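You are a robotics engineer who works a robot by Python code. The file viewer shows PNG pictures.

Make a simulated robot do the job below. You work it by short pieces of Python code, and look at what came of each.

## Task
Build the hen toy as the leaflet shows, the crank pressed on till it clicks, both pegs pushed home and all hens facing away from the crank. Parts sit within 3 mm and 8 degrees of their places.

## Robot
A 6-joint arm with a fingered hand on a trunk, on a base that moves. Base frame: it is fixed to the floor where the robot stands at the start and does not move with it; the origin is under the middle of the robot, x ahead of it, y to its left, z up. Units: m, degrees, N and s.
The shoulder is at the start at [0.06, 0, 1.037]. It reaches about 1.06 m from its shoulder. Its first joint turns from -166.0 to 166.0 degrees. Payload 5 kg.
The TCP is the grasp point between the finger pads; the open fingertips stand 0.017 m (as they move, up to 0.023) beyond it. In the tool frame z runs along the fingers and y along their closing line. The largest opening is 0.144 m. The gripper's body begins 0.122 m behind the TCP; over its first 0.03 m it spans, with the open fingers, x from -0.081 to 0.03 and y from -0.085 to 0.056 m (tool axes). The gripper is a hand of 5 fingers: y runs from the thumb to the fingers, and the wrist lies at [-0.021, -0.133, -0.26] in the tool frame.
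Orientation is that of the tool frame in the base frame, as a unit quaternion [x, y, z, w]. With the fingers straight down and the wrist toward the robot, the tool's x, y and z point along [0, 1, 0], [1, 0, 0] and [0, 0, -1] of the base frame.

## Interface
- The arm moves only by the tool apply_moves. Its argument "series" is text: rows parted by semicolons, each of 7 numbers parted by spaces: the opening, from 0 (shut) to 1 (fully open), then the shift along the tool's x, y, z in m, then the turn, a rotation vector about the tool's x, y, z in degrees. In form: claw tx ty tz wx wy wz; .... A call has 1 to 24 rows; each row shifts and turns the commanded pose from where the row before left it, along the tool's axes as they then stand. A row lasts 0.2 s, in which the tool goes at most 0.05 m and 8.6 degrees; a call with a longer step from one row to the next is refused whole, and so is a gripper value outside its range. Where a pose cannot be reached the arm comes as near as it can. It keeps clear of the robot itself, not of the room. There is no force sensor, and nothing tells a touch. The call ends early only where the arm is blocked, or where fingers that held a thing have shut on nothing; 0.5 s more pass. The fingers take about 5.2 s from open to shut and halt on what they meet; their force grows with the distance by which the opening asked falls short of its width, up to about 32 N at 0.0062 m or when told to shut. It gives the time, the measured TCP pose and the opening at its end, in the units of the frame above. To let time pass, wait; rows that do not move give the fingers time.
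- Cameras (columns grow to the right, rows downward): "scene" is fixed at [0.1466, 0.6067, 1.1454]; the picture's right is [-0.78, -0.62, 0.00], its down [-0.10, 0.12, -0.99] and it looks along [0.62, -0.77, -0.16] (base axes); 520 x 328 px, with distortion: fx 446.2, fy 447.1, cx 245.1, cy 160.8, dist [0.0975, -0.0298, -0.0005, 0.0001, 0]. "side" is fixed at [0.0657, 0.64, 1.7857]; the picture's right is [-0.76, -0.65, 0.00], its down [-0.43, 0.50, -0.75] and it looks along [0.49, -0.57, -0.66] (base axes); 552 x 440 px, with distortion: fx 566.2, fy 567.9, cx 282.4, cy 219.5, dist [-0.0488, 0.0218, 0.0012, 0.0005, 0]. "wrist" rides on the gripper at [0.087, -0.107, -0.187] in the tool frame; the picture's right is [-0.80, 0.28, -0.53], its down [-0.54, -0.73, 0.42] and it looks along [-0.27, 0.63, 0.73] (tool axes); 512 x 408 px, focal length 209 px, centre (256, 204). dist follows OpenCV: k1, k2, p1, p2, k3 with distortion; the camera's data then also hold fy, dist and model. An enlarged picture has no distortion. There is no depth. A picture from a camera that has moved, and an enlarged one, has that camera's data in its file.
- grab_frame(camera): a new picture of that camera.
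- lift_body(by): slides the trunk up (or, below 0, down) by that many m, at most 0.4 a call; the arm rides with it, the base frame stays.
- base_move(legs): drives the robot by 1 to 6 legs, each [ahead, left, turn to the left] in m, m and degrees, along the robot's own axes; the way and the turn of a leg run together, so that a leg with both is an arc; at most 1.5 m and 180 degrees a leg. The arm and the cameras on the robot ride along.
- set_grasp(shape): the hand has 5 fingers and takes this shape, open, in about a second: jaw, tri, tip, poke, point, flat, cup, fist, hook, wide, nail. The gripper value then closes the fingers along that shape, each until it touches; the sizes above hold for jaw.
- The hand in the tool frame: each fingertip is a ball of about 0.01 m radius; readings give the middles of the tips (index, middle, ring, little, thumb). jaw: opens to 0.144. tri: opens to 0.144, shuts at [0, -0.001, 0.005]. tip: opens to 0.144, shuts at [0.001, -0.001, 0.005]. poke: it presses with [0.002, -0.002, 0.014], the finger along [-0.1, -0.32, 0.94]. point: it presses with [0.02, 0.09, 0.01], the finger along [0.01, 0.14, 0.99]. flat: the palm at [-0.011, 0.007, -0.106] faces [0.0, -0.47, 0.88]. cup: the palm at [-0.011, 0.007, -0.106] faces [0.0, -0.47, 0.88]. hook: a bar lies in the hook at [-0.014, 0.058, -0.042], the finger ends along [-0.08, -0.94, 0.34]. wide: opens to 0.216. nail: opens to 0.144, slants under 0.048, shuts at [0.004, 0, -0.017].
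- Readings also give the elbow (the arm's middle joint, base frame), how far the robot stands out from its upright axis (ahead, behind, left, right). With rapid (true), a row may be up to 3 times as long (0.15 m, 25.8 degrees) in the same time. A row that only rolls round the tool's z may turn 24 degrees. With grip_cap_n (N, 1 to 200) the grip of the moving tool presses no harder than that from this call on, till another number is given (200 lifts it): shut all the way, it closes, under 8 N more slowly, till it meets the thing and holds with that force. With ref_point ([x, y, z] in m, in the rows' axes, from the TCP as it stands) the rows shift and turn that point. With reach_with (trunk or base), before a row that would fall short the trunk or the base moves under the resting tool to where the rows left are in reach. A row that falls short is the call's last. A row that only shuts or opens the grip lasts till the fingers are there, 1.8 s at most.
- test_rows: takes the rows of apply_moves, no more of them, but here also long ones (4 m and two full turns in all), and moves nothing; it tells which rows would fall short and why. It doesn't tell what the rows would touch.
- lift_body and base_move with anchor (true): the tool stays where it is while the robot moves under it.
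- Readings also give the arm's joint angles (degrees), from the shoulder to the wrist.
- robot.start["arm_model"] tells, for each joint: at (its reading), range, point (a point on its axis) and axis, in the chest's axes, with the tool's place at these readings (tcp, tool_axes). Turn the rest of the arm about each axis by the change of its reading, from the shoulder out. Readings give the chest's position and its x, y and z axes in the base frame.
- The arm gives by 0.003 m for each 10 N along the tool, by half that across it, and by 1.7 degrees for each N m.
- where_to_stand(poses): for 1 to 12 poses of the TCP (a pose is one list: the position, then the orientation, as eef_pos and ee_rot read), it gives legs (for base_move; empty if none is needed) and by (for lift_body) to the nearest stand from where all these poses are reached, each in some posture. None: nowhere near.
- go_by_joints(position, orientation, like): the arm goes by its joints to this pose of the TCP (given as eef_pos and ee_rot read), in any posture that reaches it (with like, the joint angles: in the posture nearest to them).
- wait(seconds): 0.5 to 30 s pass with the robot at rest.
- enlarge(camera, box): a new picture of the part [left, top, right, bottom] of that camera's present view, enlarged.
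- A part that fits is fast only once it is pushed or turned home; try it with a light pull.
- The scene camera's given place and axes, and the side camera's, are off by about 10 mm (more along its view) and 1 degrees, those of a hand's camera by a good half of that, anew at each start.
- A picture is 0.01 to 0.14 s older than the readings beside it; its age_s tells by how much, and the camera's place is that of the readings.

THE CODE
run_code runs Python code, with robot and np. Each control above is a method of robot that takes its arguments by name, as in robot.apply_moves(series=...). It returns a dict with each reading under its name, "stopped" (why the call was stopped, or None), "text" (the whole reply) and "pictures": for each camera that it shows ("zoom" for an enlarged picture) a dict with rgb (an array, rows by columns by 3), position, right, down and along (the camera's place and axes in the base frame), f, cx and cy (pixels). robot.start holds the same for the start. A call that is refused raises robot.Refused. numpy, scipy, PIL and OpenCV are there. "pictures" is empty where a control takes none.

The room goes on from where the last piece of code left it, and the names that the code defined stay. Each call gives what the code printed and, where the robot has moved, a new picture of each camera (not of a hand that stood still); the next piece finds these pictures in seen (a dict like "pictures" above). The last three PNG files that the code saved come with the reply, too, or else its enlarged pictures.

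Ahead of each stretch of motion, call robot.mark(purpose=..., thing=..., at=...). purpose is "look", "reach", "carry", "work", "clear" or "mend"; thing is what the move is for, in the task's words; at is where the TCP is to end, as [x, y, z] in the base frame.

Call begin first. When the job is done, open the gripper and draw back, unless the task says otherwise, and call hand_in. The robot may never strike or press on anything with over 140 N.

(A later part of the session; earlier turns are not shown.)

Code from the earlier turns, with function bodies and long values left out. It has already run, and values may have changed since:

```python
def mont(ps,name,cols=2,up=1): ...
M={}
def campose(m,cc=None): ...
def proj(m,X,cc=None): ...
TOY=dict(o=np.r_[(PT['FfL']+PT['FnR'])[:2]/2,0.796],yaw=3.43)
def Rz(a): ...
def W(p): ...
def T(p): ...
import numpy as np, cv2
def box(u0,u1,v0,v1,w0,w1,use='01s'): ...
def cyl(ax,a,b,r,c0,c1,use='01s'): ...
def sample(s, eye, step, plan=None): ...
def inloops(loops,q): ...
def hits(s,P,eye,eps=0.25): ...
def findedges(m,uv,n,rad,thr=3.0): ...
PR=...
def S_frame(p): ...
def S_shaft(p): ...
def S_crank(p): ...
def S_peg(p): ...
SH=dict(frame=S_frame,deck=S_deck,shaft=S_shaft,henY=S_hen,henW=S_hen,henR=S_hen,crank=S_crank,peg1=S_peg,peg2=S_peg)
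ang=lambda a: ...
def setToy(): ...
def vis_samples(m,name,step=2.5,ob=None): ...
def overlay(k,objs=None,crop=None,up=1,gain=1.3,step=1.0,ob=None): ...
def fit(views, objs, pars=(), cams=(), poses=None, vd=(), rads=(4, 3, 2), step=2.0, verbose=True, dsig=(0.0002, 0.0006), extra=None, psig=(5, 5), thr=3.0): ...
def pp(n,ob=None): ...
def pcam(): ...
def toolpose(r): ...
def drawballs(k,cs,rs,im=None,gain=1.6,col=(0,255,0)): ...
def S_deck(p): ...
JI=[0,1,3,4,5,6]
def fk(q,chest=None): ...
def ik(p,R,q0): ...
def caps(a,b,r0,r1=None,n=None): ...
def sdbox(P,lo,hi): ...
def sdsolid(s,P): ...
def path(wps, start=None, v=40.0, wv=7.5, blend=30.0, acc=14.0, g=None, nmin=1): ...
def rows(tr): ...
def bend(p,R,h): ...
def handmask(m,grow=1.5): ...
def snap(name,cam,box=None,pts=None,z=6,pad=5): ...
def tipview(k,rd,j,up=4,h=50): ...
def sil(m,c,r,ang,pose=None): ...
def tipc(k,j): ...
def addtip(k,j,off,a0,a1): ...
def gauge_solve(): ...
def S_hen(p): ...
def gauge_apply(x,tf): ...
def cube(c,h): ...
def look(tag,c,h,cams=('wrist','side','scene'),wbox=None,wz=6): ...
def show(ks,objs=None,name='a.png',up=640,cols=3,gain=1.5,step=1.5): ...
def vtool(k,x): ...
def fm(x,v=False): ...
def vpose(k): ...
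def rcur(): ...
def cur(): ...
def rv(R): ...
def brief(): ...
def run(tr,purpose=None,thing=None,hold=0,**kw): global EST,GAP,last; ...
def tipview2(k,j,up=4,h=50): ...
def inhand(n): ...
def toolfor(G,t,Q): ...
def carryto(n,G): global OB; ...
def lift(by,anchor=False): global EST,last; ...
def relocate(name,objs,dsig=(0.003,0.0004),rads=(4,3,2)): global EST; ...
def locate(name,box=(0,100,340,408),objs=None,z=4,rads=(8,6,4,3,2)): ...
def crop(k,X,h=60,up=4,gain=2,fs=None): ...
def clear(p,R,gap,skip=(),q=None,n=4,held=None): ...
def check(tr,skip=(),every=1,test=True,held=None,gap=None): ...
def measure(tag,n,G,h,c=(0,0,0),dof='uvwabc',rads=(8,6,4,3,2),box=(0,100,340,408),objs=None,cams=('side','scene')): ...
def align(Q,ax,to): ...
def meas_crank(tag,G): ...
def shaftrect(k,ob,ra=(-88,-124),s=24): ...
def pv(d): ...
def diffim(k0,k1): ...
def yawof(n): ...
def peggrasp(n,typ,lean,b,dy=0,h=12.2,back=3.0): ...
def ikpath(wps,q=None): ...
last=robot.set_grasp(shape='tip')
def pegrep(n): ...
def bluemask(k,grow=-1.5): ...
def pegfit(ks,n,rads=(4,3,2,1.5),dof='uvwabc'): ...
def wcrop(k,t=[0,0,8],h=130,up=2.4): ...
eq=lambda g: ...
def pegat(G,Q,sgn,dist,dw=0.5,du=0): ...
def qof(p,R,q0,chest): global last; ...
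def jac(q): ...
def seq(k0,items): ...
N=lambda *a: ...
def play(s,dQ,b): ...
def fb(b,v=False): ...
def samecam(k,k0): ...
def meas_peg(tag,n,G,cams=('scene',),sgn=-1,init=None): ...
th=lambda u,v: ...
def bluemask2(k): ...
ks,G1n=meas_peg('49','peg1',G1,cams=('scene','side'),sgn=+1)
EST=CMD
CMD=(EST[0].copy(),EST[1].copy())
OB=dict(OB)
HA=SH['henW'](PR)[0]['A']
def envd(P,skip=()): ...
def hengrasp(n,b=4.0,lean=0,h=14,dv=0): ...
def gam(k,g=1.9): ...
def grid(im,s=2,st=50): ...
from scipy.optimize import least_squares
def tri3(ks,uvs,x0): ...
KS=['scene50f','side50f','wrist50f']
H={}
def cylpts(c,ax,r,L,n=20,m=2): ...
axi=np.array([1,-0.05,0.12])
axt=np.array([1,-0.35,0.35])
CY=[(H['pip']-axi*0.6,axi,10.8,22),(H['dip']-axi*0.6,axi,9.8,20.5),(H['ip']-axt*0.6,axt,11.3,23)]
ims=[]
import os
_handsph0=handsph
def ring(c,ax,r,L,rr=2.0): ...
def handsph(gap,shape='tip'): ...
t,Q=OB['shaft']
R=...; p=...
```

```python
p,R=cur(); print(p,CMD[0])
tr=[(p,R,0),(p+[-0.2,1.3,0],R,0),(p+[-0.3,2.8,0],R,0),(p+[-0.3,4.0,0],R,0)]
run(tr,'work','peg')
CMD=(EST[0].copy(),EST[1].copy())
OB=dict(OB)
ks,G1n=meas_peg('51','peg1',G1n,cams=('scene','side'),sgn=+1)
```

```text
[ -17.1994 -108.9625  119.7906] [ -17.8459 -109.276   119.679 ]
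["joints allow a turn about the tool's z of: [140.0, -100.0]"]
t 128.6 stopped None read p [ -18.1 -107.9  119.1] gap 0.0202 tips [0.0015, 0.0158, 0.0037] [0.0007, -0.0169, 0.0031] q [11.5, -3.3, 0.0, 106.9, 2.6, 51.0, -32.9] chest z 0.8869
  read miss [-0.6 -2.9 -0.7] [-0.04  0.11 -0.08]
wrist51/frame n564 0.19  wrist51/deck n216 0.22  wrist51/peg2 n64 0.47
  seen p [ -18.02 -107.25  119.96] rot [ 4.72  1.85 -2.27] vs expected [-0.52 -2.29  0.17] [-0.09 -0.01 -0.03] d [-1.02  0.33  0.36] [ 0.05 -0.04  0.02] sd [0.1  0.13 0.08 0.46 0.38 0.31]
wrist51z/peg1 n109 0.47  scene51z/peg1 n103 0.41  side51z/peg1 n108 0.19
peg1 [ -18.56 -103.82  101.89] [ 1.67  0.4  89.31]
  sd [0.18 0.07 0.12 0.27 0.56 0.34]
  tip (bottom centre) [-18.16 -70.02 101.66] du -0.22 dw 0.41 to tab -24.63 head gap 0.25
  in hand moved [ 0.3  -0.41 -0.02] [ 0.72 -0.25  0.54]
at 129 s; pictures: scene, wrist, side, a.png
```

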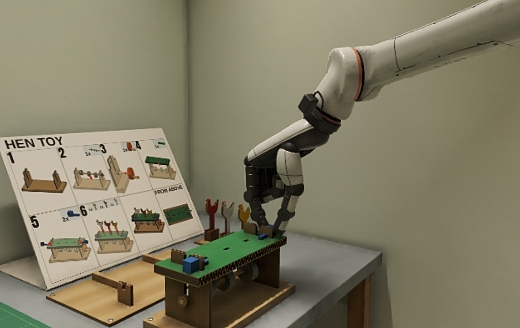

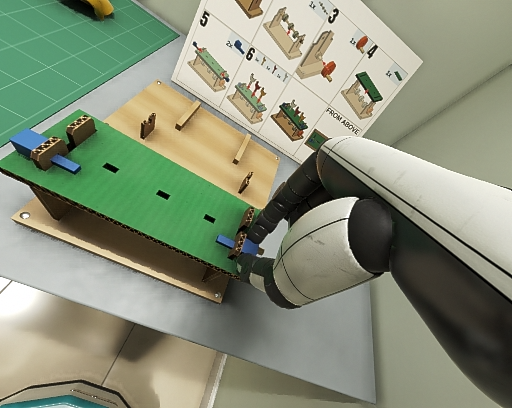

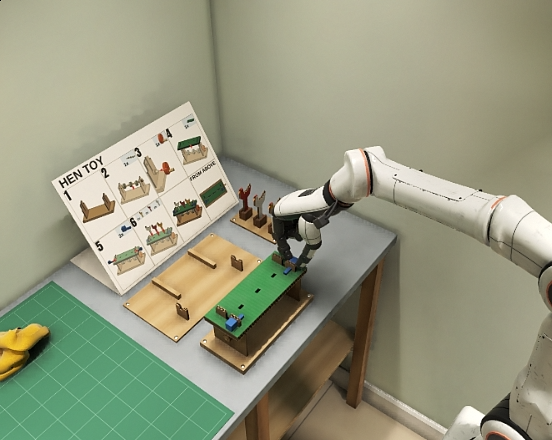

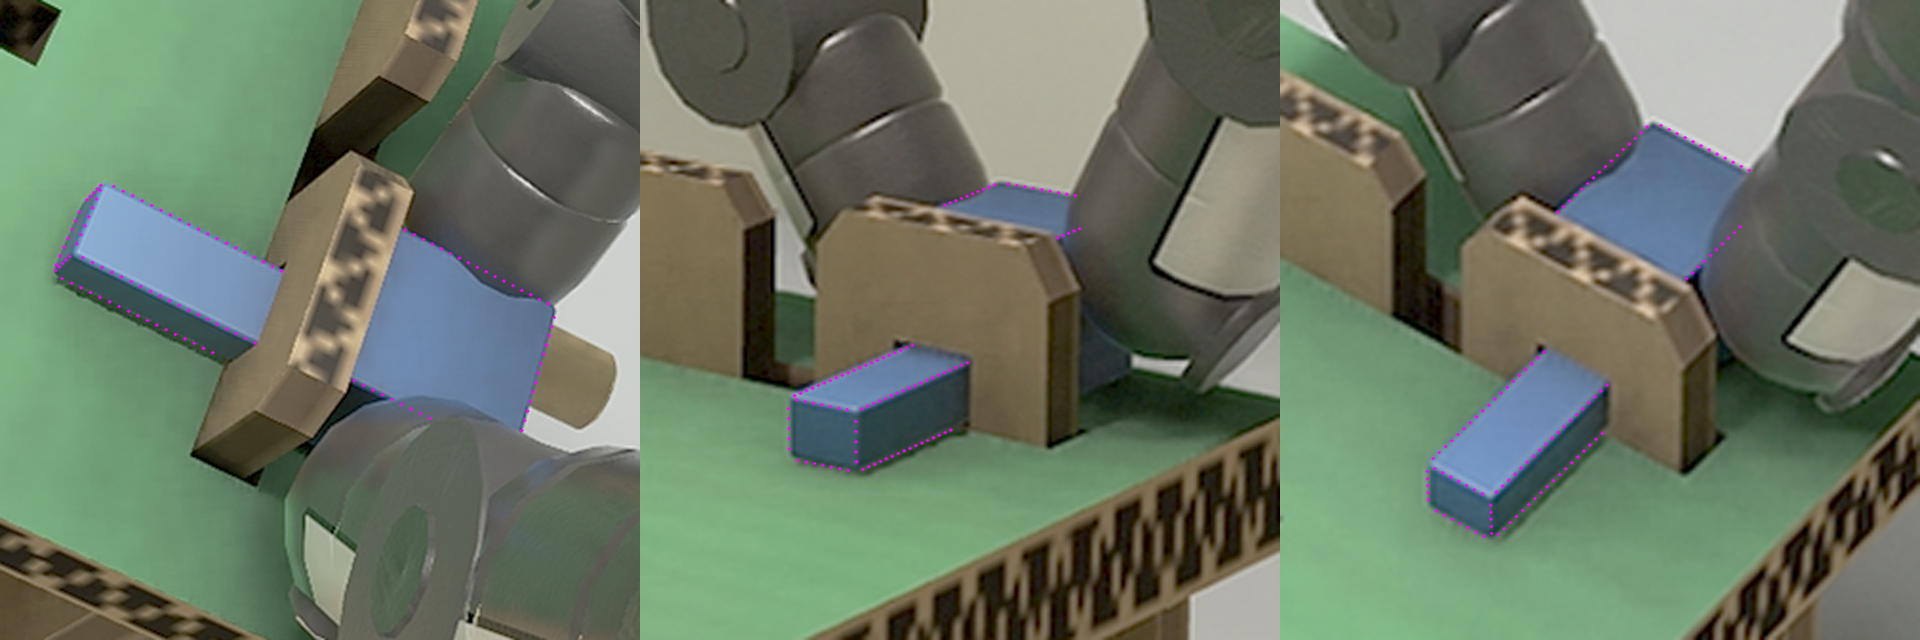

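```python
EST=(np.array([-17.9,-105.2,119.8]),EST[1]); p,R=cur()
OB['peg1']=(np.array([-18.3,-103.8,101.4]),Rz(90))
pr=p+[-0.2,-1.6,0.2]
trA=[(p,R,0),(p+[-0.1,-1.2,0],R,17),(pr,R,22),(pr,R,22)]
pg,Rg=hengrasp('henY',6,0,h=15,dv=-1); pa=pg+[-1.2,0,0]
trB=path([(pr+[0,-5,26],R,22),(pr+[25,-45,42],None),(pa+[-3,0,58],Rg,17),(pa,Rg,17)],start=(pr,R),g=22,v=40,acc=11,blend=[14,30,32])
check(trB)
```

```text
0 | [ -18. -107.  120.] | 22 | [ 11.  -3. 107.   3.  51. -33.] |  | 2.1 frame/itip | 3.2 peg1/ttip | 3.5 deck/itip
1 | [ -18. -108.  126.] | 22 | [ 12.  -3. 106.   2.  52. -33.] |  | 3.6 frame/itip | 3.6 peg1/itip | 9.5 deck/itip
2 | [ -17. -113.  142.] | 22 | [ 12.  -3. 104.   1.  54. -34.] |  | 13.2 peg1/itip | 13.9 frame/itip | 25.1 deck/itip
3 | [  -5. -132.  154.] | 21 | [ 14.  -1. 101.   2.  56. -37.] |  | 27 peg1/ttip | 36.9 frame/ttip | 40.5 deck/itip
4 | [  18. -160.  160.] | 21 | [ 16.   2.  96.   3.  56. -40.] |  | 49.6 peg1/ttip | 58.7 deck/ttip | 62.7 frame/ttip
5 | [  49. -183.  157.] | 20 | [ 18.   7.  91.   5.  55. -42.] |  | 72.7 deck/ttip | 76.2 peg1/ttip | 82.4 frame/ttip
6 | [  81. -206.  153.] | 19 | [ 19.  13.  85.   7.  54. -44.] |  | 55.9 henY/itip | 88.2 henW/index | 91.3 deck/ttip
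7 | [ 112. -229.  149.] | 18 | [ 20.  18.  79.   8.  53. -46.] |  | 28.4 henY/itip | 61.7 henW/index | 99.4 henR/index
8 | [ 138. -248.  136.] | 17 | [ 20.  23.  75.  10.  51. -48.] |  | 14.4 henY/itip | 33.1 henW/itip | 71.2 henR/index
9 | [ 144. -251.  110.] | 17 | [ 20.  24.  77.  12.  48. -49.] |  | 7.2 henY/itip | 12.5 henW/index | 56.1 henR/index
10 | [ 145. -251.   94.] | 17 | [ 20.  25.  78.  14.  46. -50.] |  | 5 henY/itip | 5.3 henW/index | 46 stand/ttip
11 | [ 145. -251.   88.] | 17 | [ 20.  25.  79.  14.  45. -50.] |  | 4.6 henW/index | 5.3 henY/itip | 39.9 stand/ttip
every row is in reach
at 129 s; pictures: scene, wrist, side
```

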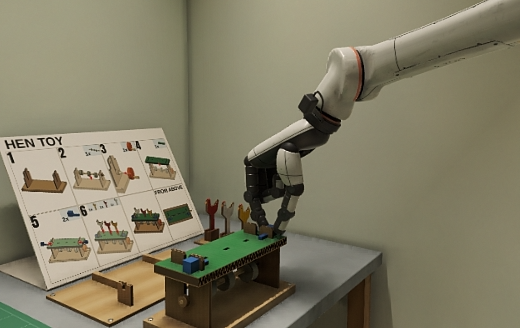

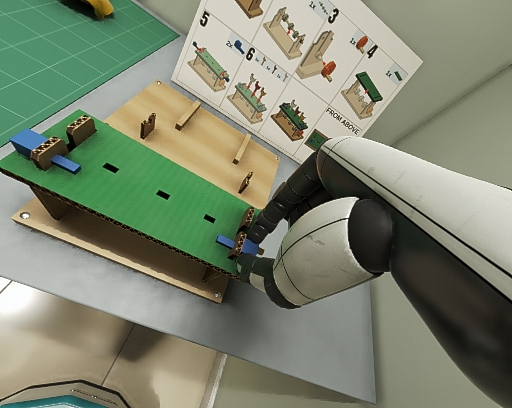

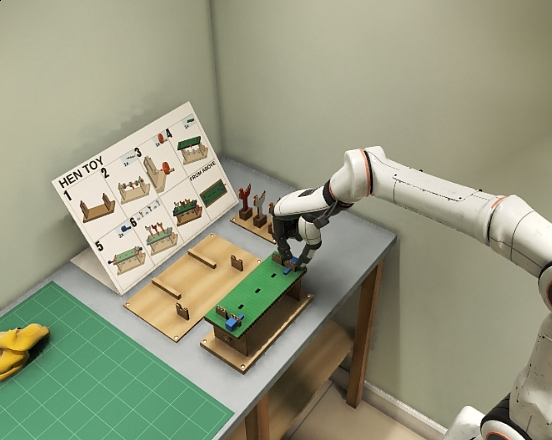

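```python
trA=[(p,R,0),(p+[-0.1,-1.2,0],R,22),(pr,R,22)]
trB=path([(pr+[0,-5,26],R,22),(pr+[25,-45,42],None),(pa+[-2,0,60],Rg,17),(pa,Rg,17)],start=(pr,R),g=22,v=38,acc=8,blend=[14,30,32])
trB=[(a,b,22 if i<4 else 17) for i,(a,b,c) in enumerate(trB)]
if run(trA,'clear','peg') and last['finger_gap']>0.0195:
    run(trB,'reach','yellow hen')
CMD=(EST[0].copy(),EST[1].copy())
```

```text
["joints allow a turn about the tool's z of: [140.0, -100.0]"]
t 129.3 stopped None read p [ -18.3 -107.7  119.5] gap 0.0217 tips [0.0013, 0.0165, 0.0053] [0.0011, -0.0191, 0.0027] q [11.6, -3.3, 0.0, 106.8, 2.7, 51.1, -33.1] chest z 0.8869
  read miss [-0.2 -0.9 -0.5] [ 0.21  0.11 -0.05]
["joints allow a turn about the tool's z of: [110.0, -60.0]"]
t 132.5 stopped None read p [ 145.5 -252.7   88. ] gap 0.0175 tips [0.0009, 0.0179, 0.0054] [-0.0004, -0.0206, 0.0041] q [20.3, 24.4, 0.0, 79.1, 14.1, 44.8, -50.0] chest z 0.8861
  read miss [ 0.  -1.5  0.3] [-0.26 -0.24 -0.23]
at 133 s; pictures: scene, wrist, side
```

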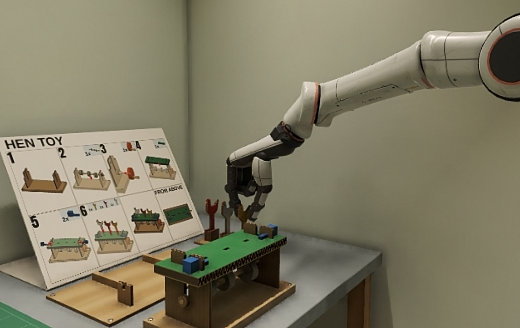

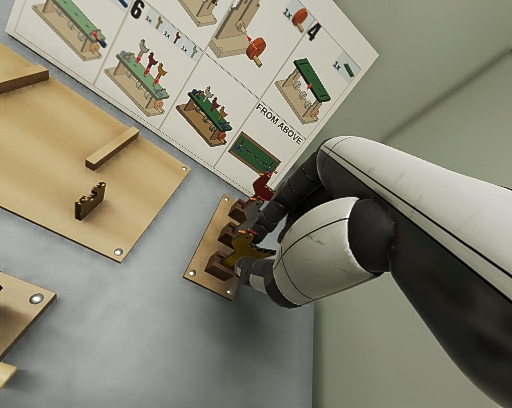

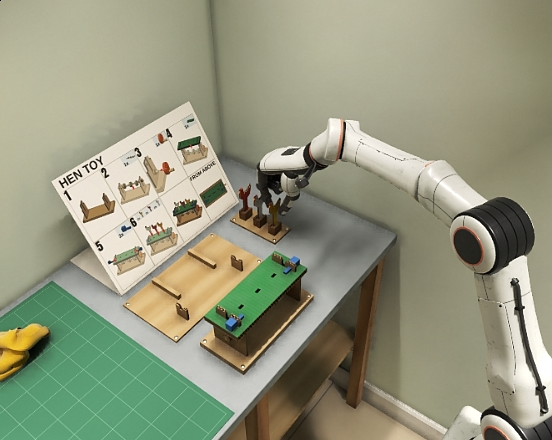

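```python
OB=dict(OB)
ks=look('52a',OB['peg1'][0]+[0,10,8],[30,30,16],('side','scene'))
pegfit(ks,'peg1',rads=(6,4,3,2,1.5))
kd=look('52d',[0,0,100],[50,120,20],('side','scene'))
fit(kd,['deck','peg2'],poses={'deck':'uvwabc','peg2':'uvwabc'},rads=(5,3,2)); pp('deck'); pp('peg2')
STATIC=['frame','deck','shaft','peg1','peg2']
locate('wrist52',box=(0,100,300,340),objs=['frame','henY','henR'])
ks=look('52z',OB['henY'][0]+[10,0,10],[45,30,45],('wrist','scene','side')); samecam(ks[0],'wrist52')
show(ks,['henY','henW','henR'],name='b.png',gain=1.9)
```

```text
side52a/peg1 n163 0.10  scene52a/peg1 n144 0.22
peg1 [ -18.07 -105.38  101.63] [-0.26  0.09 88.14]
  sd [0.13 0.14 0.1  0.21 0.42 0.24]
  tip (bottom centre) [-16.97 -71.6  101.58] du 0.97 dw 0.33 to tab -23.05 head gap 1.86
side52d/deck n256 0.20  side52d/peg2 n91 0.16  scene52d/deck n213 0.13  scene52d/peg2 n83 0.26
deck [  0.05  -0.33 101.31] [-0.   -0.   -0.29]
peg2 [-18.56 103.91 101.7 ] [  0.11  -0.08 -89.9 ]
wrist52/frame n189 0.12  wrist52/henY n119 0.41  wrist52/henR n105 0.31
  seen p [ 144.99 -252.43   88.2 ] rot [-0.09 -6.24 -0.29] vs expected [-0.51 -1.22  0.47] [-0.07 -0.24 -0.3 ] d [-1.    0.58 -0.3 ] [0.01 0.   0.02] sd [0.23 0.25 0.2  0.87 0.95 0.49]
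at 133 s; pictures: a.png, b.png
```

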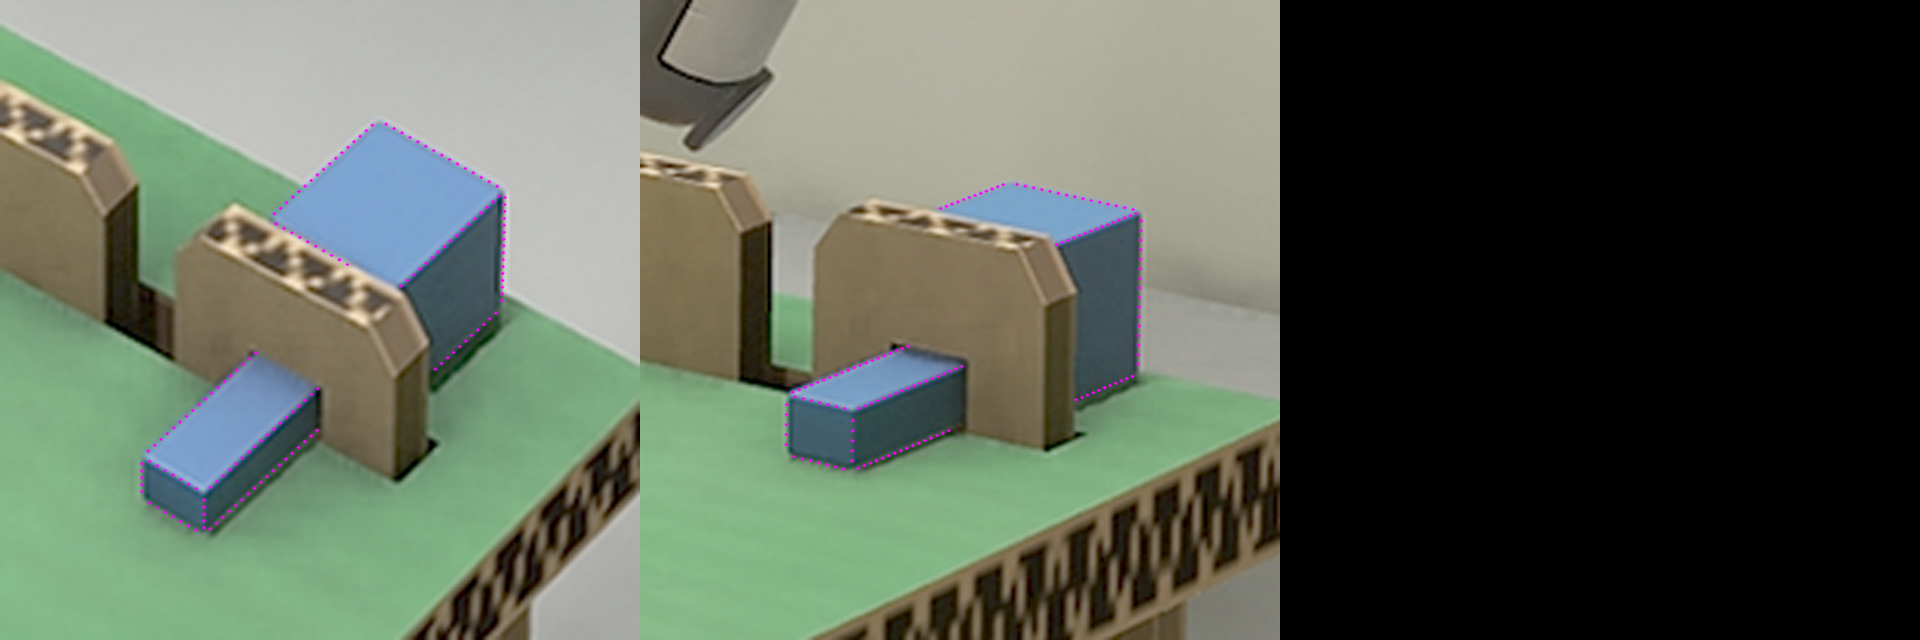

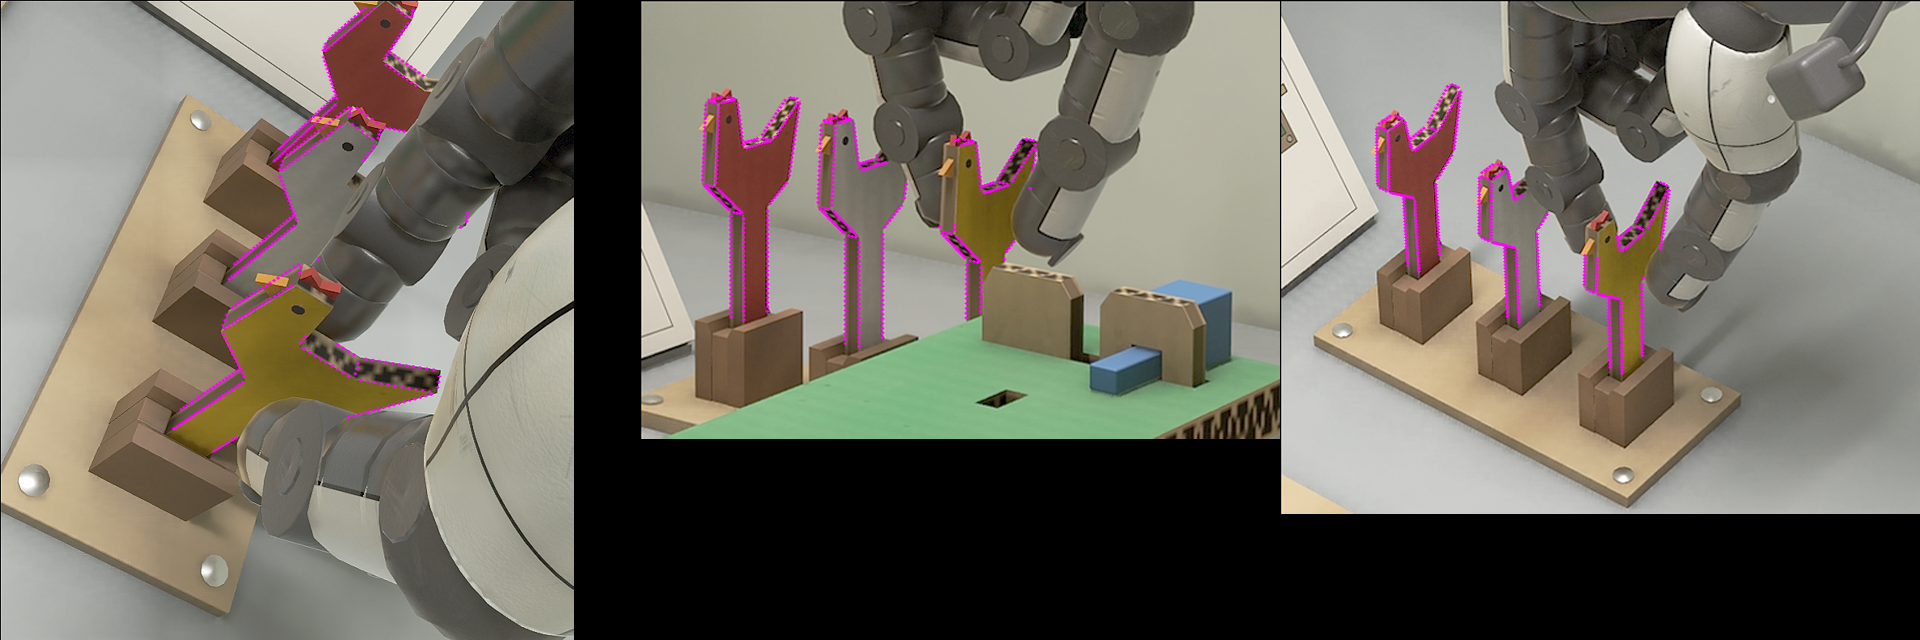

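```python
p,R=cur()
tr=[(p,R,17),(p+[1.1,1.1,-0.2],R,17),(p+[1.7,1.7,-0.3],R,0)]
run(tr,'reach','yellow hen',hold=2,grip_cap_n=10)
CMD=(EST[0].copy(),EST[1].copy())
OB=dict(OB)
locate('wrist53',box=(0,100,300,340),objs=['frame','henW','henR'])
ks=look('53z',OB['henY'][0]+[0,0,0],[25,30,45],('wrist','scene','side')); samecam(ks[0],'wrist53'); handmask(M[ks[0]])
fit(ks,['henY'],poses={'henY':'uvwabc'},rads=(6,4,3,2),step=1.0); pp('henY'); print(fit.sd)
GY=inhand('henY'); print(GY[0])
show(ks,['henY','henW','henR'],name='b.png',gain=1.9)
```

```text
["joints allow a turn about the tool's z of: [110.0, -60.0]"]
t 134.6 stopped None read p [ 146.8 -250.8   87.9] gap 0.0045 tips [0.0021, 0.0117, 0.0054] [-0.0003, -0.011, 0.0047] q [20.0, 24.5, 0.0, 79.0, 13.9, 44.7, -49.5] chest z 0.8861
  read miss [ 0.1 -0.  -0. ] [-0.19  0.01  0.07]
wrist53/frame n192 0.13  wrist53/henW n94 0.32  wrist53/henR n107 0.29
  seen p [ 146.42 -249.95   87.95] rot [-0.1  -6.19 -0.3 ] vs expected [-0.27  0.78  0.06] [-0.01  0.05 -0.01] d [-0.97  0.61 -0.84] [ 0.02 -0.05  0.02] sd [0.29 0.27 0.25 0.91 1.2  0.52]
wrist53z/henY n155 0.47  scene53z/henY n125 0.42  side53z/henY n181 0.39
henY [ 147.26 -249.08   68.17] [0.3  0.7  3.93]
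[0.0958 0.0848 0.127  0.219  0.2865 0.1686]
[ 0.8965 -1.3103 19.7523]
at 135 s; pictures: scene, wrist, side, b.png
```

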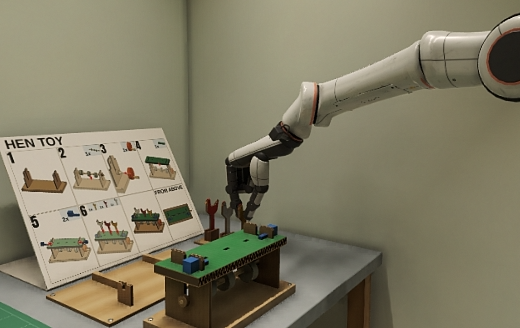

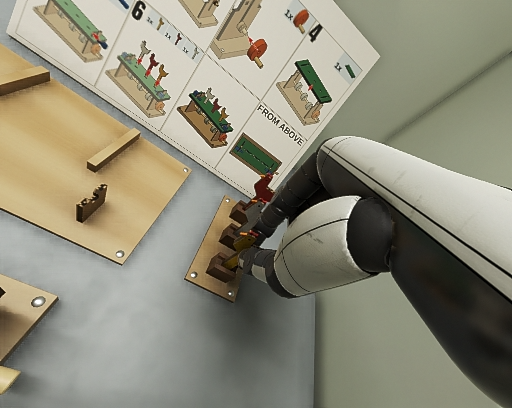

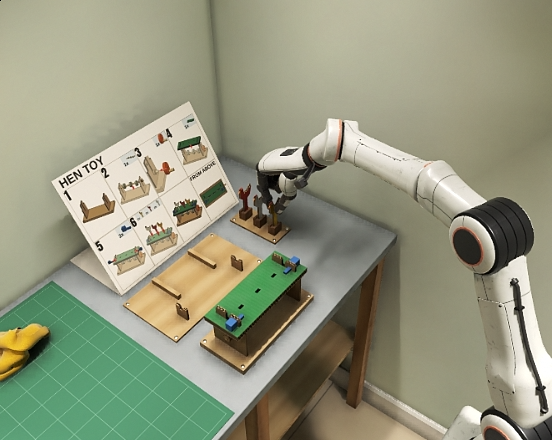

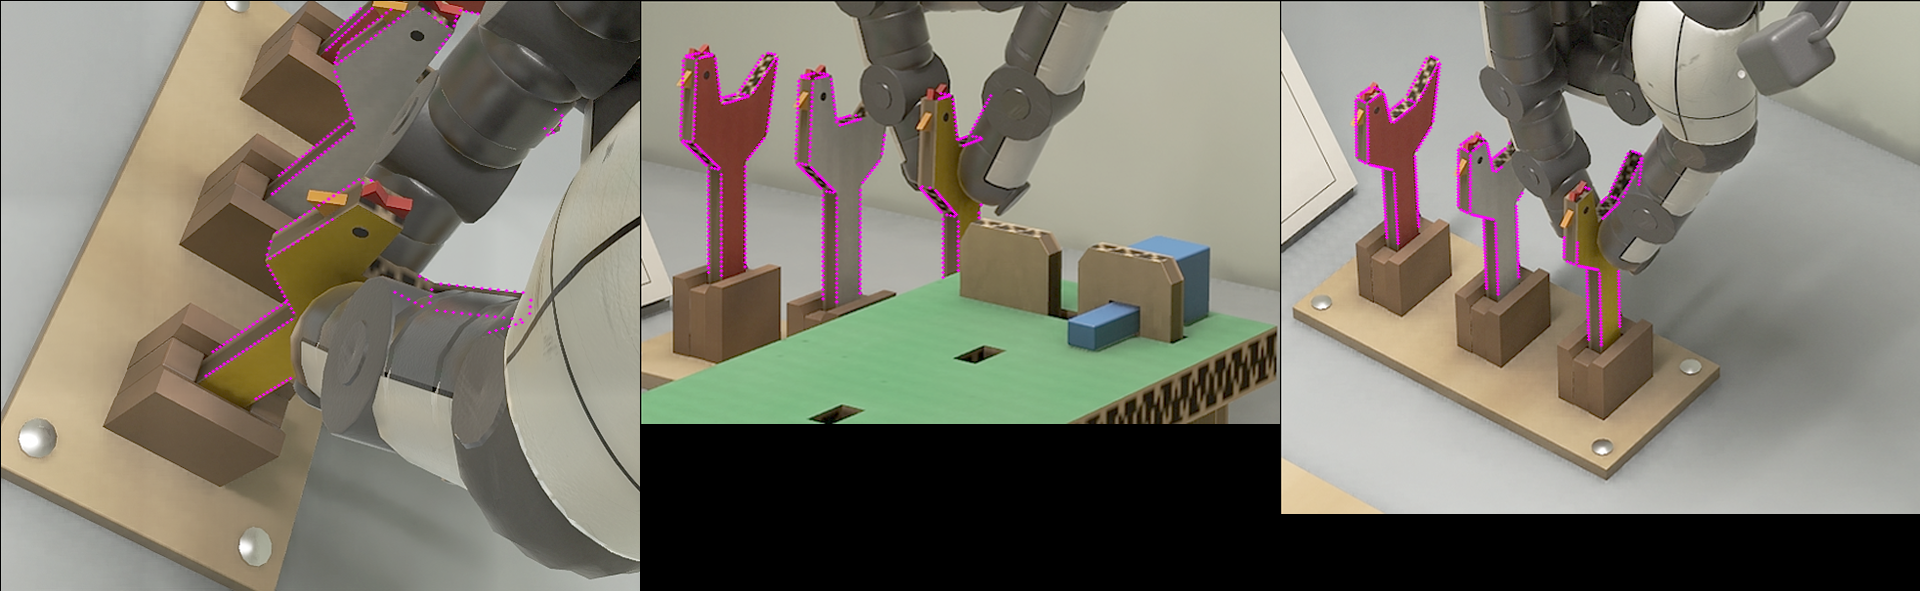

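```python
def hole(s): t,Q=OB['deck']; return t+Q@[0,s*PR['dp'],0]
def henat(G,s,dz,Q=None,off=(0,0)):
    Q=OB['deck'][1] if Q is None else Q
    return toolfor(G,hole(s)+[off[0],off[1],dz]-Q@[0,0,PR['hb']],Q)
print(hole(-1),hole(0),hole(1))
p,R=cur(); p1,R1=henat(GY,-1,8)
tr=path([(p+[0,0,48],R,0),(p+[-12,25,95],None),(p1+[55,-22,20],R1),(p1+[0,0,14],R1),(p1,R1)],v=38,acc=8,blend=[18,40,40,12])
check(tr,held=('henY',GY),gap=4)
```

```text
[ -0.2262 -54.1812 101.3125] [  0.0494  -0.3281 101.3091] [  0.3251  53.525  101.3058]
0 | [ 146. -250.   88.] | 0 | [ 20.  25.  79.  14.  45. -50.] |  | -11.3 stand/HELD | -10 frame/HELD | 5 table/HELD
1 | [ 146. -250.   92.] | 0 | [ 20.  24.  79.  14.  45. -49.] |  | -11.3 stand/HELD | -10 frame/HELD | 9.4 henW/index
2 | [ 146. -250.  104.] | 0 | [ 20.  24.  77.  12.  47. -49.] |  | -10.8 stand/HELD | -10.3 frame/HELD | 12.1 henW/index
3 | [ 146. -250.  123.] | 0 | [ 20.  24.  75.  10.  50. -48.] |  | 8.3 stand/HELD | 8.8 frame/HELD | 24.2 henW/index
4 | [ 143. -243.  148.] | 0 | [ 19.  23.  74.   8.  52. -46.] |  | 33.5 stand/HELD | 34 frame/HELD | 41.1 henW/itip
5 | [ 134. -225.  175.] | 0 | [ 18.  20.  74.   5.  54. -43.] |  | 53.9 henW/HELD | 60.6 stand/HELD | 61.4 frame/HELD
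6 | [ 119. -196.  189.] | 0 | [ 15.  15.  78.   2.  53. -38.] |  | 76 henW/HELD | 81.6 stand/HELD | 84.4 frame/HELD
7 | [ 101. -165.  195.] | 0 | [ 13.  10.  83.  -0.  51. -33.] |  | 71.1 deck/HELD | 88.2 frame/HELD | 97.6 crank/HELD
8 | [  84. -133.  201.] | 0 | [  9.   6.  88.  -4.  50. -27.] |  | 44.3 deck/HELD | 59.3 frame/HELD | 82.9 crank/HELD
9 | [  67. -102.  207.] | 0 | [  6.   2.  92.  -8.  50. -21.] |  | 31.8 deck/HELD | 35.7 frame/HELD | 74.7 crank/HELD
10 | [ 45. -77. 210.] | 0 | [  3.  -2.  96. -11.  49. -16.] |  | 19.5 frame/HELD | 26.1 deck/HELD | 57.3 peg1/HELD
11 | [ 22. -64. 209.] | 0 | [  2.  -6. 100. -13.  49. -13.] |  | 20 frame/HELD | 24.6 deck/HELD | 38.6 peg1/HELD
12 | [  5. -57. 206.] | 0 | [  1.  -9. 103. -13.  48. -12.] |  | 21.8 deck/HELD | 25.1 peg1/HELD | 26.4 frame/HELD
13 | [ -1. -55. 197.] | 0 | [  0. -10. 106. -13.  47. -11.] |  | 12.5 deck/HELD | 17.4 peg1/HELD | 28.7 frame/HELD
14 | [ -1. -55. 192.] | 0 | [  0. -10. 106. -13.  46. -11.] |  | 8 deck/HELD | 16.3 peg1/HELD | 28.7 frame/HELD
every row is in reach
at 135 s; pictures: scene, wrist, side
```

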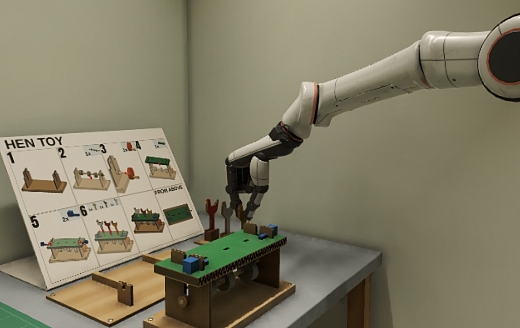

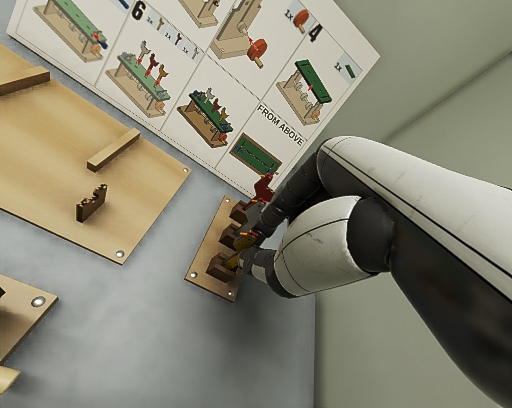

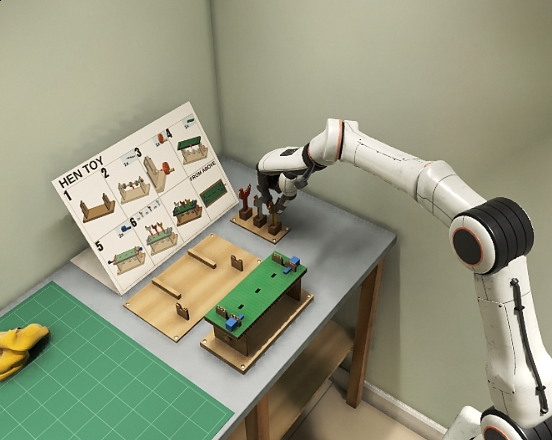

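```python
tr=path([(p+[0,0,56],R,0),(p+[-12,25,97],None),(p1+[55,-22,20],R1),(p1+[0,0,14],R1),(p1,R1)],v=38,acc=7,blend=[18,40,40,12])
run(tr,'carry','yellow hen')
CMD=(EST[0].copy(),EST[1].copy())
def henrep(n,s):
    t,Q=OB[n]; b=t+Q@[0,0,PR['hb']]; print('  stem foot - hole',np.round(b-hole(s),2),'rot vs deck',rv(Q@OB['deck'][1].T),'axis at deck top',np.round(t+Q[:,2]*(hole(s)[2]-t[2])/Q[2,2]-hole(s),2))
def meas_hen(tag,n,G,s,rads=(10,7,5,3,2),pars=()):
    carryto(n,G); locate('wrist'+tag,box=(0,120,330,408)); carryto(n,G); M['wrist'+tag]['OB']=OB
    ks=look(tag+'z',OB[n][0]+[0,0,-18],[15,25,60],('wrist','scene','side')); samecam(ks[0],'wrist'+tag); handmask(M[ks[0]])
    fit(ks,[n],poses={n:'uvwabc'},rads=rads,step=1.0,pars=pars); pp(n); print('  sd',np.round(fit.sd,2)); henrep(n,s)
    G2=inhand(n); print('  in hand moved',np.round(G2[0]-G[0],2),rv(G2[1]@G[1].T)); show(ks,[n],gain=1.7,up=660); return ks,G2
ks,GY=meas_hen('54','henY',GY,-1)
mont([crop(k,hole(-1)+[0,0,8],h=55,up=6,gain=1.6,fs=M[k]['f']*(1 if k[0]=='s' else 0.9)) for k in ks],'b.png',cols=3)
```

```text
["joints allow a turn about the tool's z of: [130.0, -110.0]"]
t 138.8 stopped None read p [ -1.7 -56.2 192.3] gap 0.0042 tips [0.0021, 0.0117, 0.0054] [-0.0003, -0.011, 0.0047] q [1.0, -9.4, 0.0, 105.6, -12.0, 46.7, -12.5] chest z 0.8862
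  read miss [-0.3 -1.3  0.1] [0.32 0.32 0.25]
wrist54/frame n582 0.16  wrist54/deck n208 0.21  wrist54/peg1 n80 0.21  wrist54/peg2 n66 0.58
  seen p [ -0.89 -56.22 192.69] rot [-0.34 -6.76 -4.23] vs expected [ 0.48 -1.35  0.46] [0.25 0.12 0.28] d [-0.46  0.04 -0.  ] [-0.07  0.04 -0.03] sd [0.11 0.14 0.09 0.44 0.37 0.28]
wrist54z/henY n215 0.47  scene54z/henY n186 0.44  side54z/henY n237 0.33
henY [  0.79 -55.58 173.02] [-0.31 -1.07 -0.42]
  sd [0.07 0.07 0.09 0.09 0.08 0.15]
  stem foot - hole [ 2.19 -1.75  8.57] rot vs deck [-0.32 -1.06 -0.13] axis at deck top [ 2.35 -1.8   0.  ]
  in hand moved [-0.1   0.6  -0.03] [-1.22 -0.52  0.35]
at 139 s; pictures: scene, wrist, side, a.png, b.png
```

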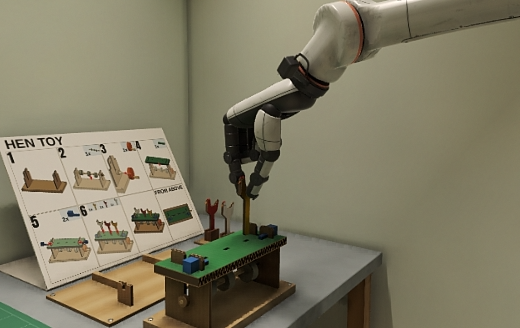

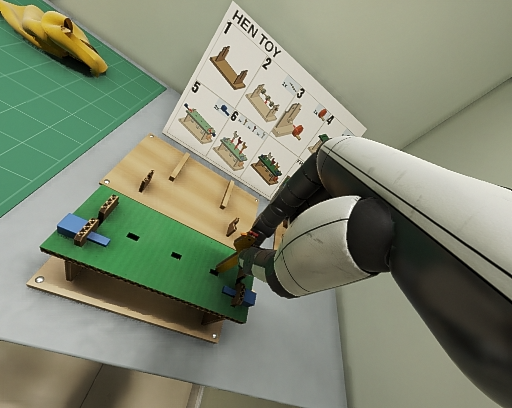

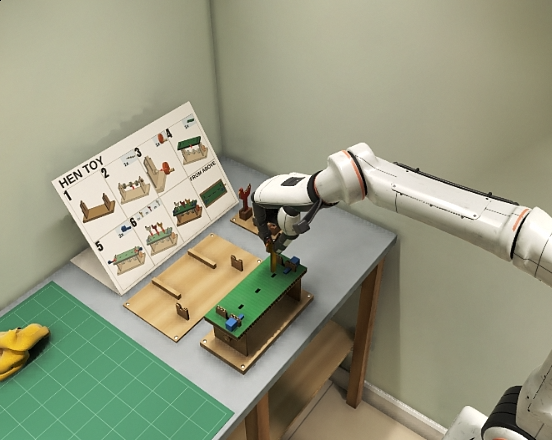

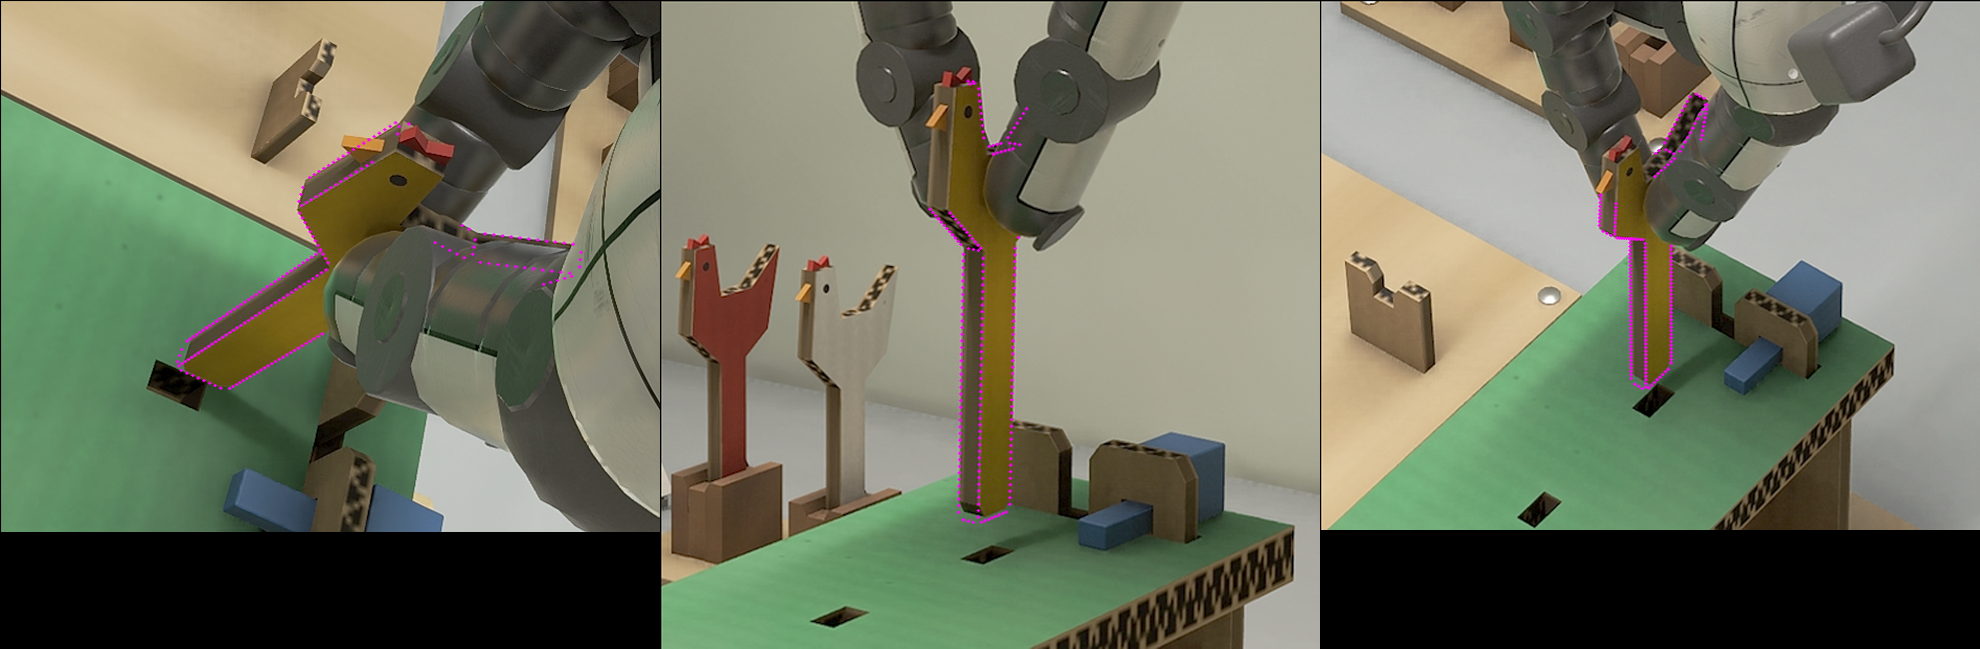

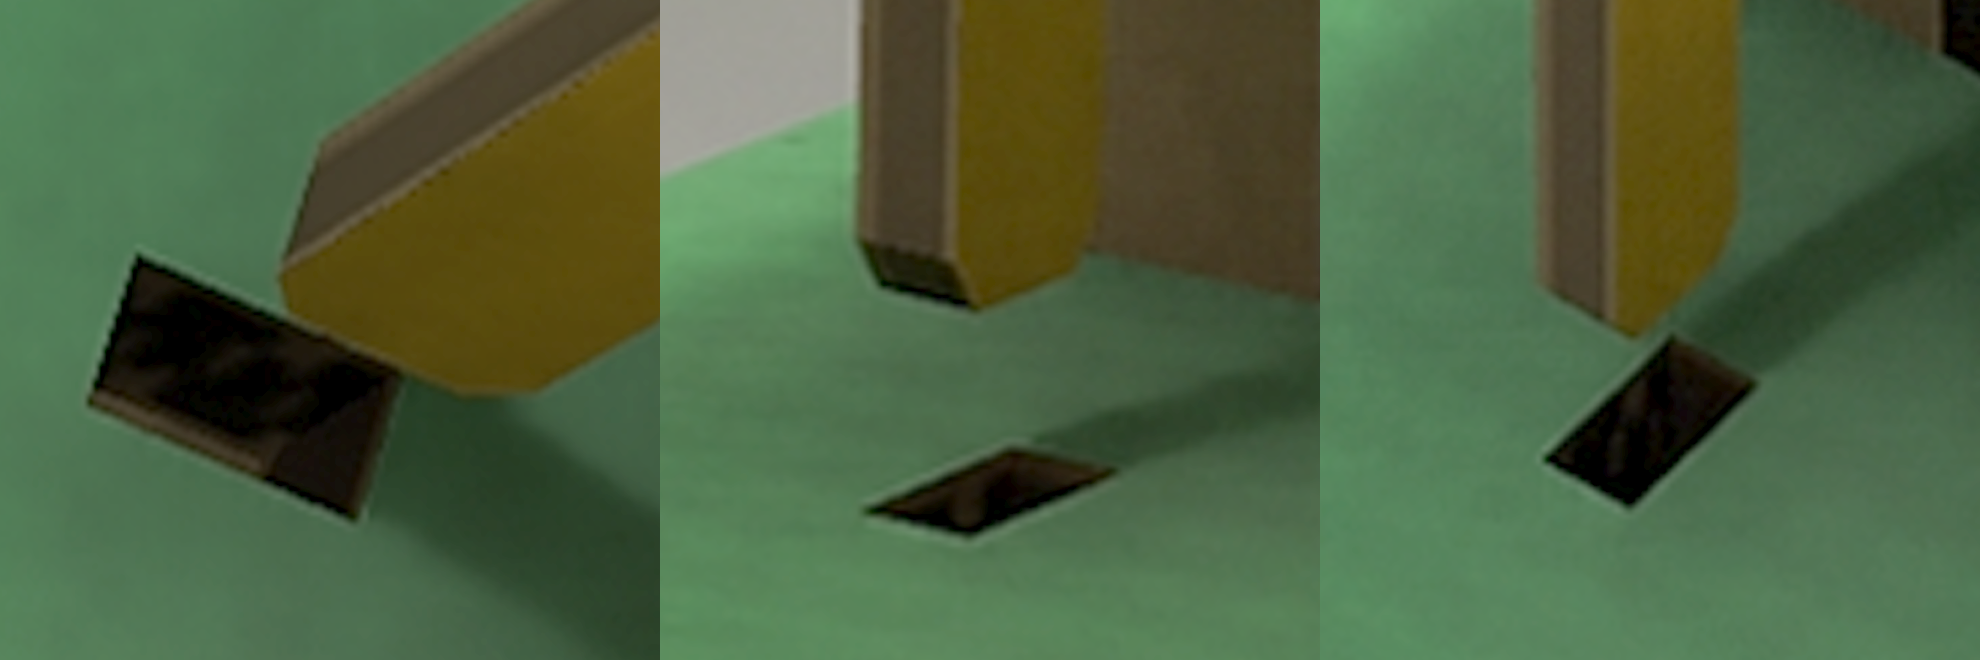

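```python
BODY=SH['henW'](PR)[0]['loops'][0][2:9].copy()
PR['hc']=2.0; PR['hb']=-62.0
def henshape(P):
    s,b,c=P['hs'],P['hb'],P['hc']
    return [dict(t='p',A=HA,loops=[np.vstack([[[s-c,b],[s,b+c],[s,0]],BODY,[[-s,0],[-s,b+c],[-s+c,b]]])],c0=-P['ht'],c1=P['ht'],use='01s')]
for n in ('henY','henW','henR'): SH[n]=henshape
def localmask(k,c,h):
    m=dict(M[k]); mk=np.ones(m['rgb'].shape[:2],np.uint8); cv2.fillConvexPoly(mk,cv2.convexHull(proj(m,W(cube(c,h))).astype(np.int32)),0); m['mask']=mk|m['mask']; M[k+'L']=m; return k+'L'
fit(ks,['henY'],poses={'henY':'uvwabc'},pars=('hb','hc','hs','ht'),rads=(5,3,2,1.5),step=0.6); pp('henY'); print({a:round(PR[a],2) for a in ('hb','hc','hs','ht')}); henrep('henY',-1)
def footfit(ks,n,s,pars=()):
    t,Q=OB[n]; sv=OB[n],OB['deck']; b=t+Q@[0,0,PR['hb']]; h0=hole(s)
    kl=[localmask(k,np.r_[h0[:2],max(b[2],h0[2])+8],[9,12,22]) for k in ks]
    fit(kl,[n,'deck'],poses={n:'uvw','deck':'uv'},pars=pars,rads=(3,2,1.5),step=0.4)
    t,Q=OB[n]; b=t+Q@[0,0,PR['hb']]; d=b-hole(s); print('  LOCAL foot - hole',np.round(d,2),'hole shift',np.round(hole(s)-h0,2),'sd',np.round(fit.sd,2))
    ims=[]
    for k in kl:
        uv=proj(M[k],W(h0+[0,0,5])).astype(int); h=int(15*M[k]['f']/np.linalg.norm(campose(M[k])[0]-W(h0))/1e3)
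        ims.append(overlay(k,[n,'deck'],[max(0,uv[0]-h),max(0,uv[1]-h),uv[0]+h,uv[1]+h],up=640,gain=1.6,step=0.5))
    mont(ims,'b.png',cols=3); OB[n],OB['deck']=sv; return d
d=footfit(ks,'henY',-1,pars=('hs','ht','dhu','dhv')); print({a:round(PR[a],2) for a in ('hs','ht','dhu','dhv')})
GY=inhand('henY')
```

```text
wrist54z/henY n287 0.40  scene54z/henY n284 0.33  side54z/henY n337 0.29
henY [  0.74 -55.54 172.99] [-0.1  -0.81 -0.23]
{'hb': np.float64(-62.13), 'hc': np.float64(2.94), 'hs': np.float64(6.21), 'ht': np.float64(2.73)}
  stem foot - hole [ 1.84 -1.47  9.55] rot vs deck [-0.1  -0.8   0.06] axis at deck top [ 1.97 -1.48  0.  ]
wrist54zL/henY n127 0.34  wrist54zL/deck n94 0.08  scene54zL/henY n133 0.28  scene54zL/deck n104 0.23  side54zL/henY n125 0.19  side54zL/deck n102 0.22
  LOCAL foot - hole [ 1.86 -1.4   9.53] hole shift [ 0.01 -0.1   0.  ] sd [0.05 0.05 0.04 0.06 0.09 0.09 0.1  0.04 0.06]
{'hs': np.float64(6.25), 'ht': np.float64(2.68), 'dhu': np.float64(3.34), 'dhv': np.float64(6.3)}
at 139 s; pictures: b.png
```

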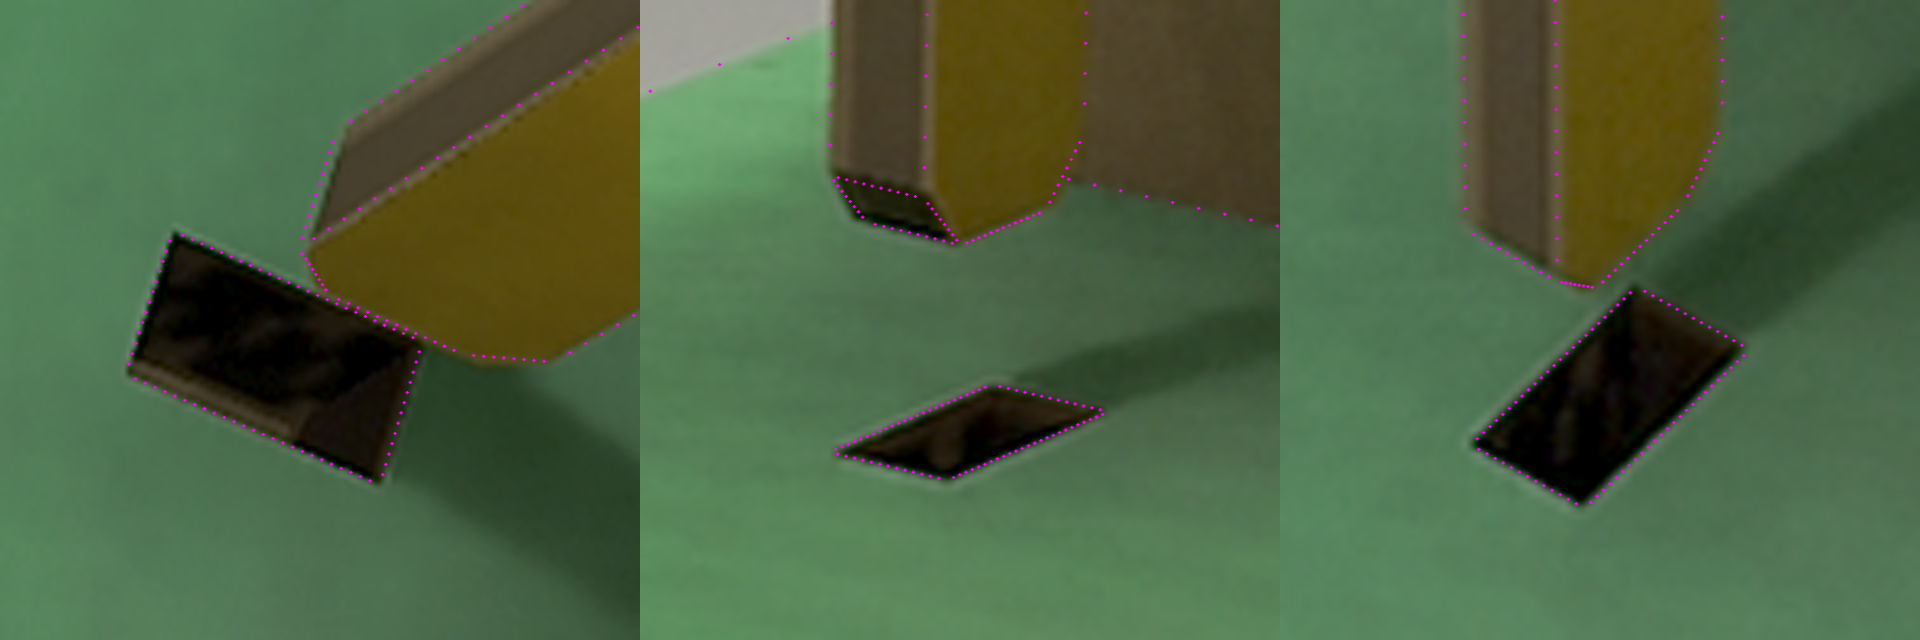

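```python
PR['ht']=2.9; PR['hs']=5.85; PR['hc']=2.45; PR['dhu']=3.3; PR['dhv']=6.28
fit(ks,['henY'],poses={'henY':'uvwabc'},pars=('hb','hc'),rads=(3,2,1.5),step=0.6); pp('henY'); print({a:round(PR[a],2) for a in ('hb','hc','hs','ht')}); henrep('henY',-1)
d=footfit(ks,'henY',-1)
GY=inhand('henY')
```

```text
wrist54z/henY n285 0.29  scene54z/henY n282 0.50  side54z/henY n329 0.26
henY [  0.77 -55.63 172.77] [ 0.14 -0.82 -0.2 ]
{'hb': np.float64(-61.81), 'hc': np.float64(2.62), 'hs': 5.85, 'ht': 2.9}
  stem foot - hole [ 1.88 -1.31  9.65] rot vs deck [ 0.14 -0.82  0.09] axis at deck top [ 2.02 -1.28  0.  ]
wrist54zL/henY n121 0.49  wrist54zL/deck n94 0.18  scene54zL/henY n132 0.46  scene54zL/deck n105 0.22  side54zL/henY n125 0.23  side54zL/deck n100 0.22
  LOCAL foot - hole [ 1.91 -1.3   9.6 ] hole shift [ 0.01 -0.09  0.  ] sd [0.08 0.09 0.11 0.04 0.06]
at 139 s; pictures: b.png
```

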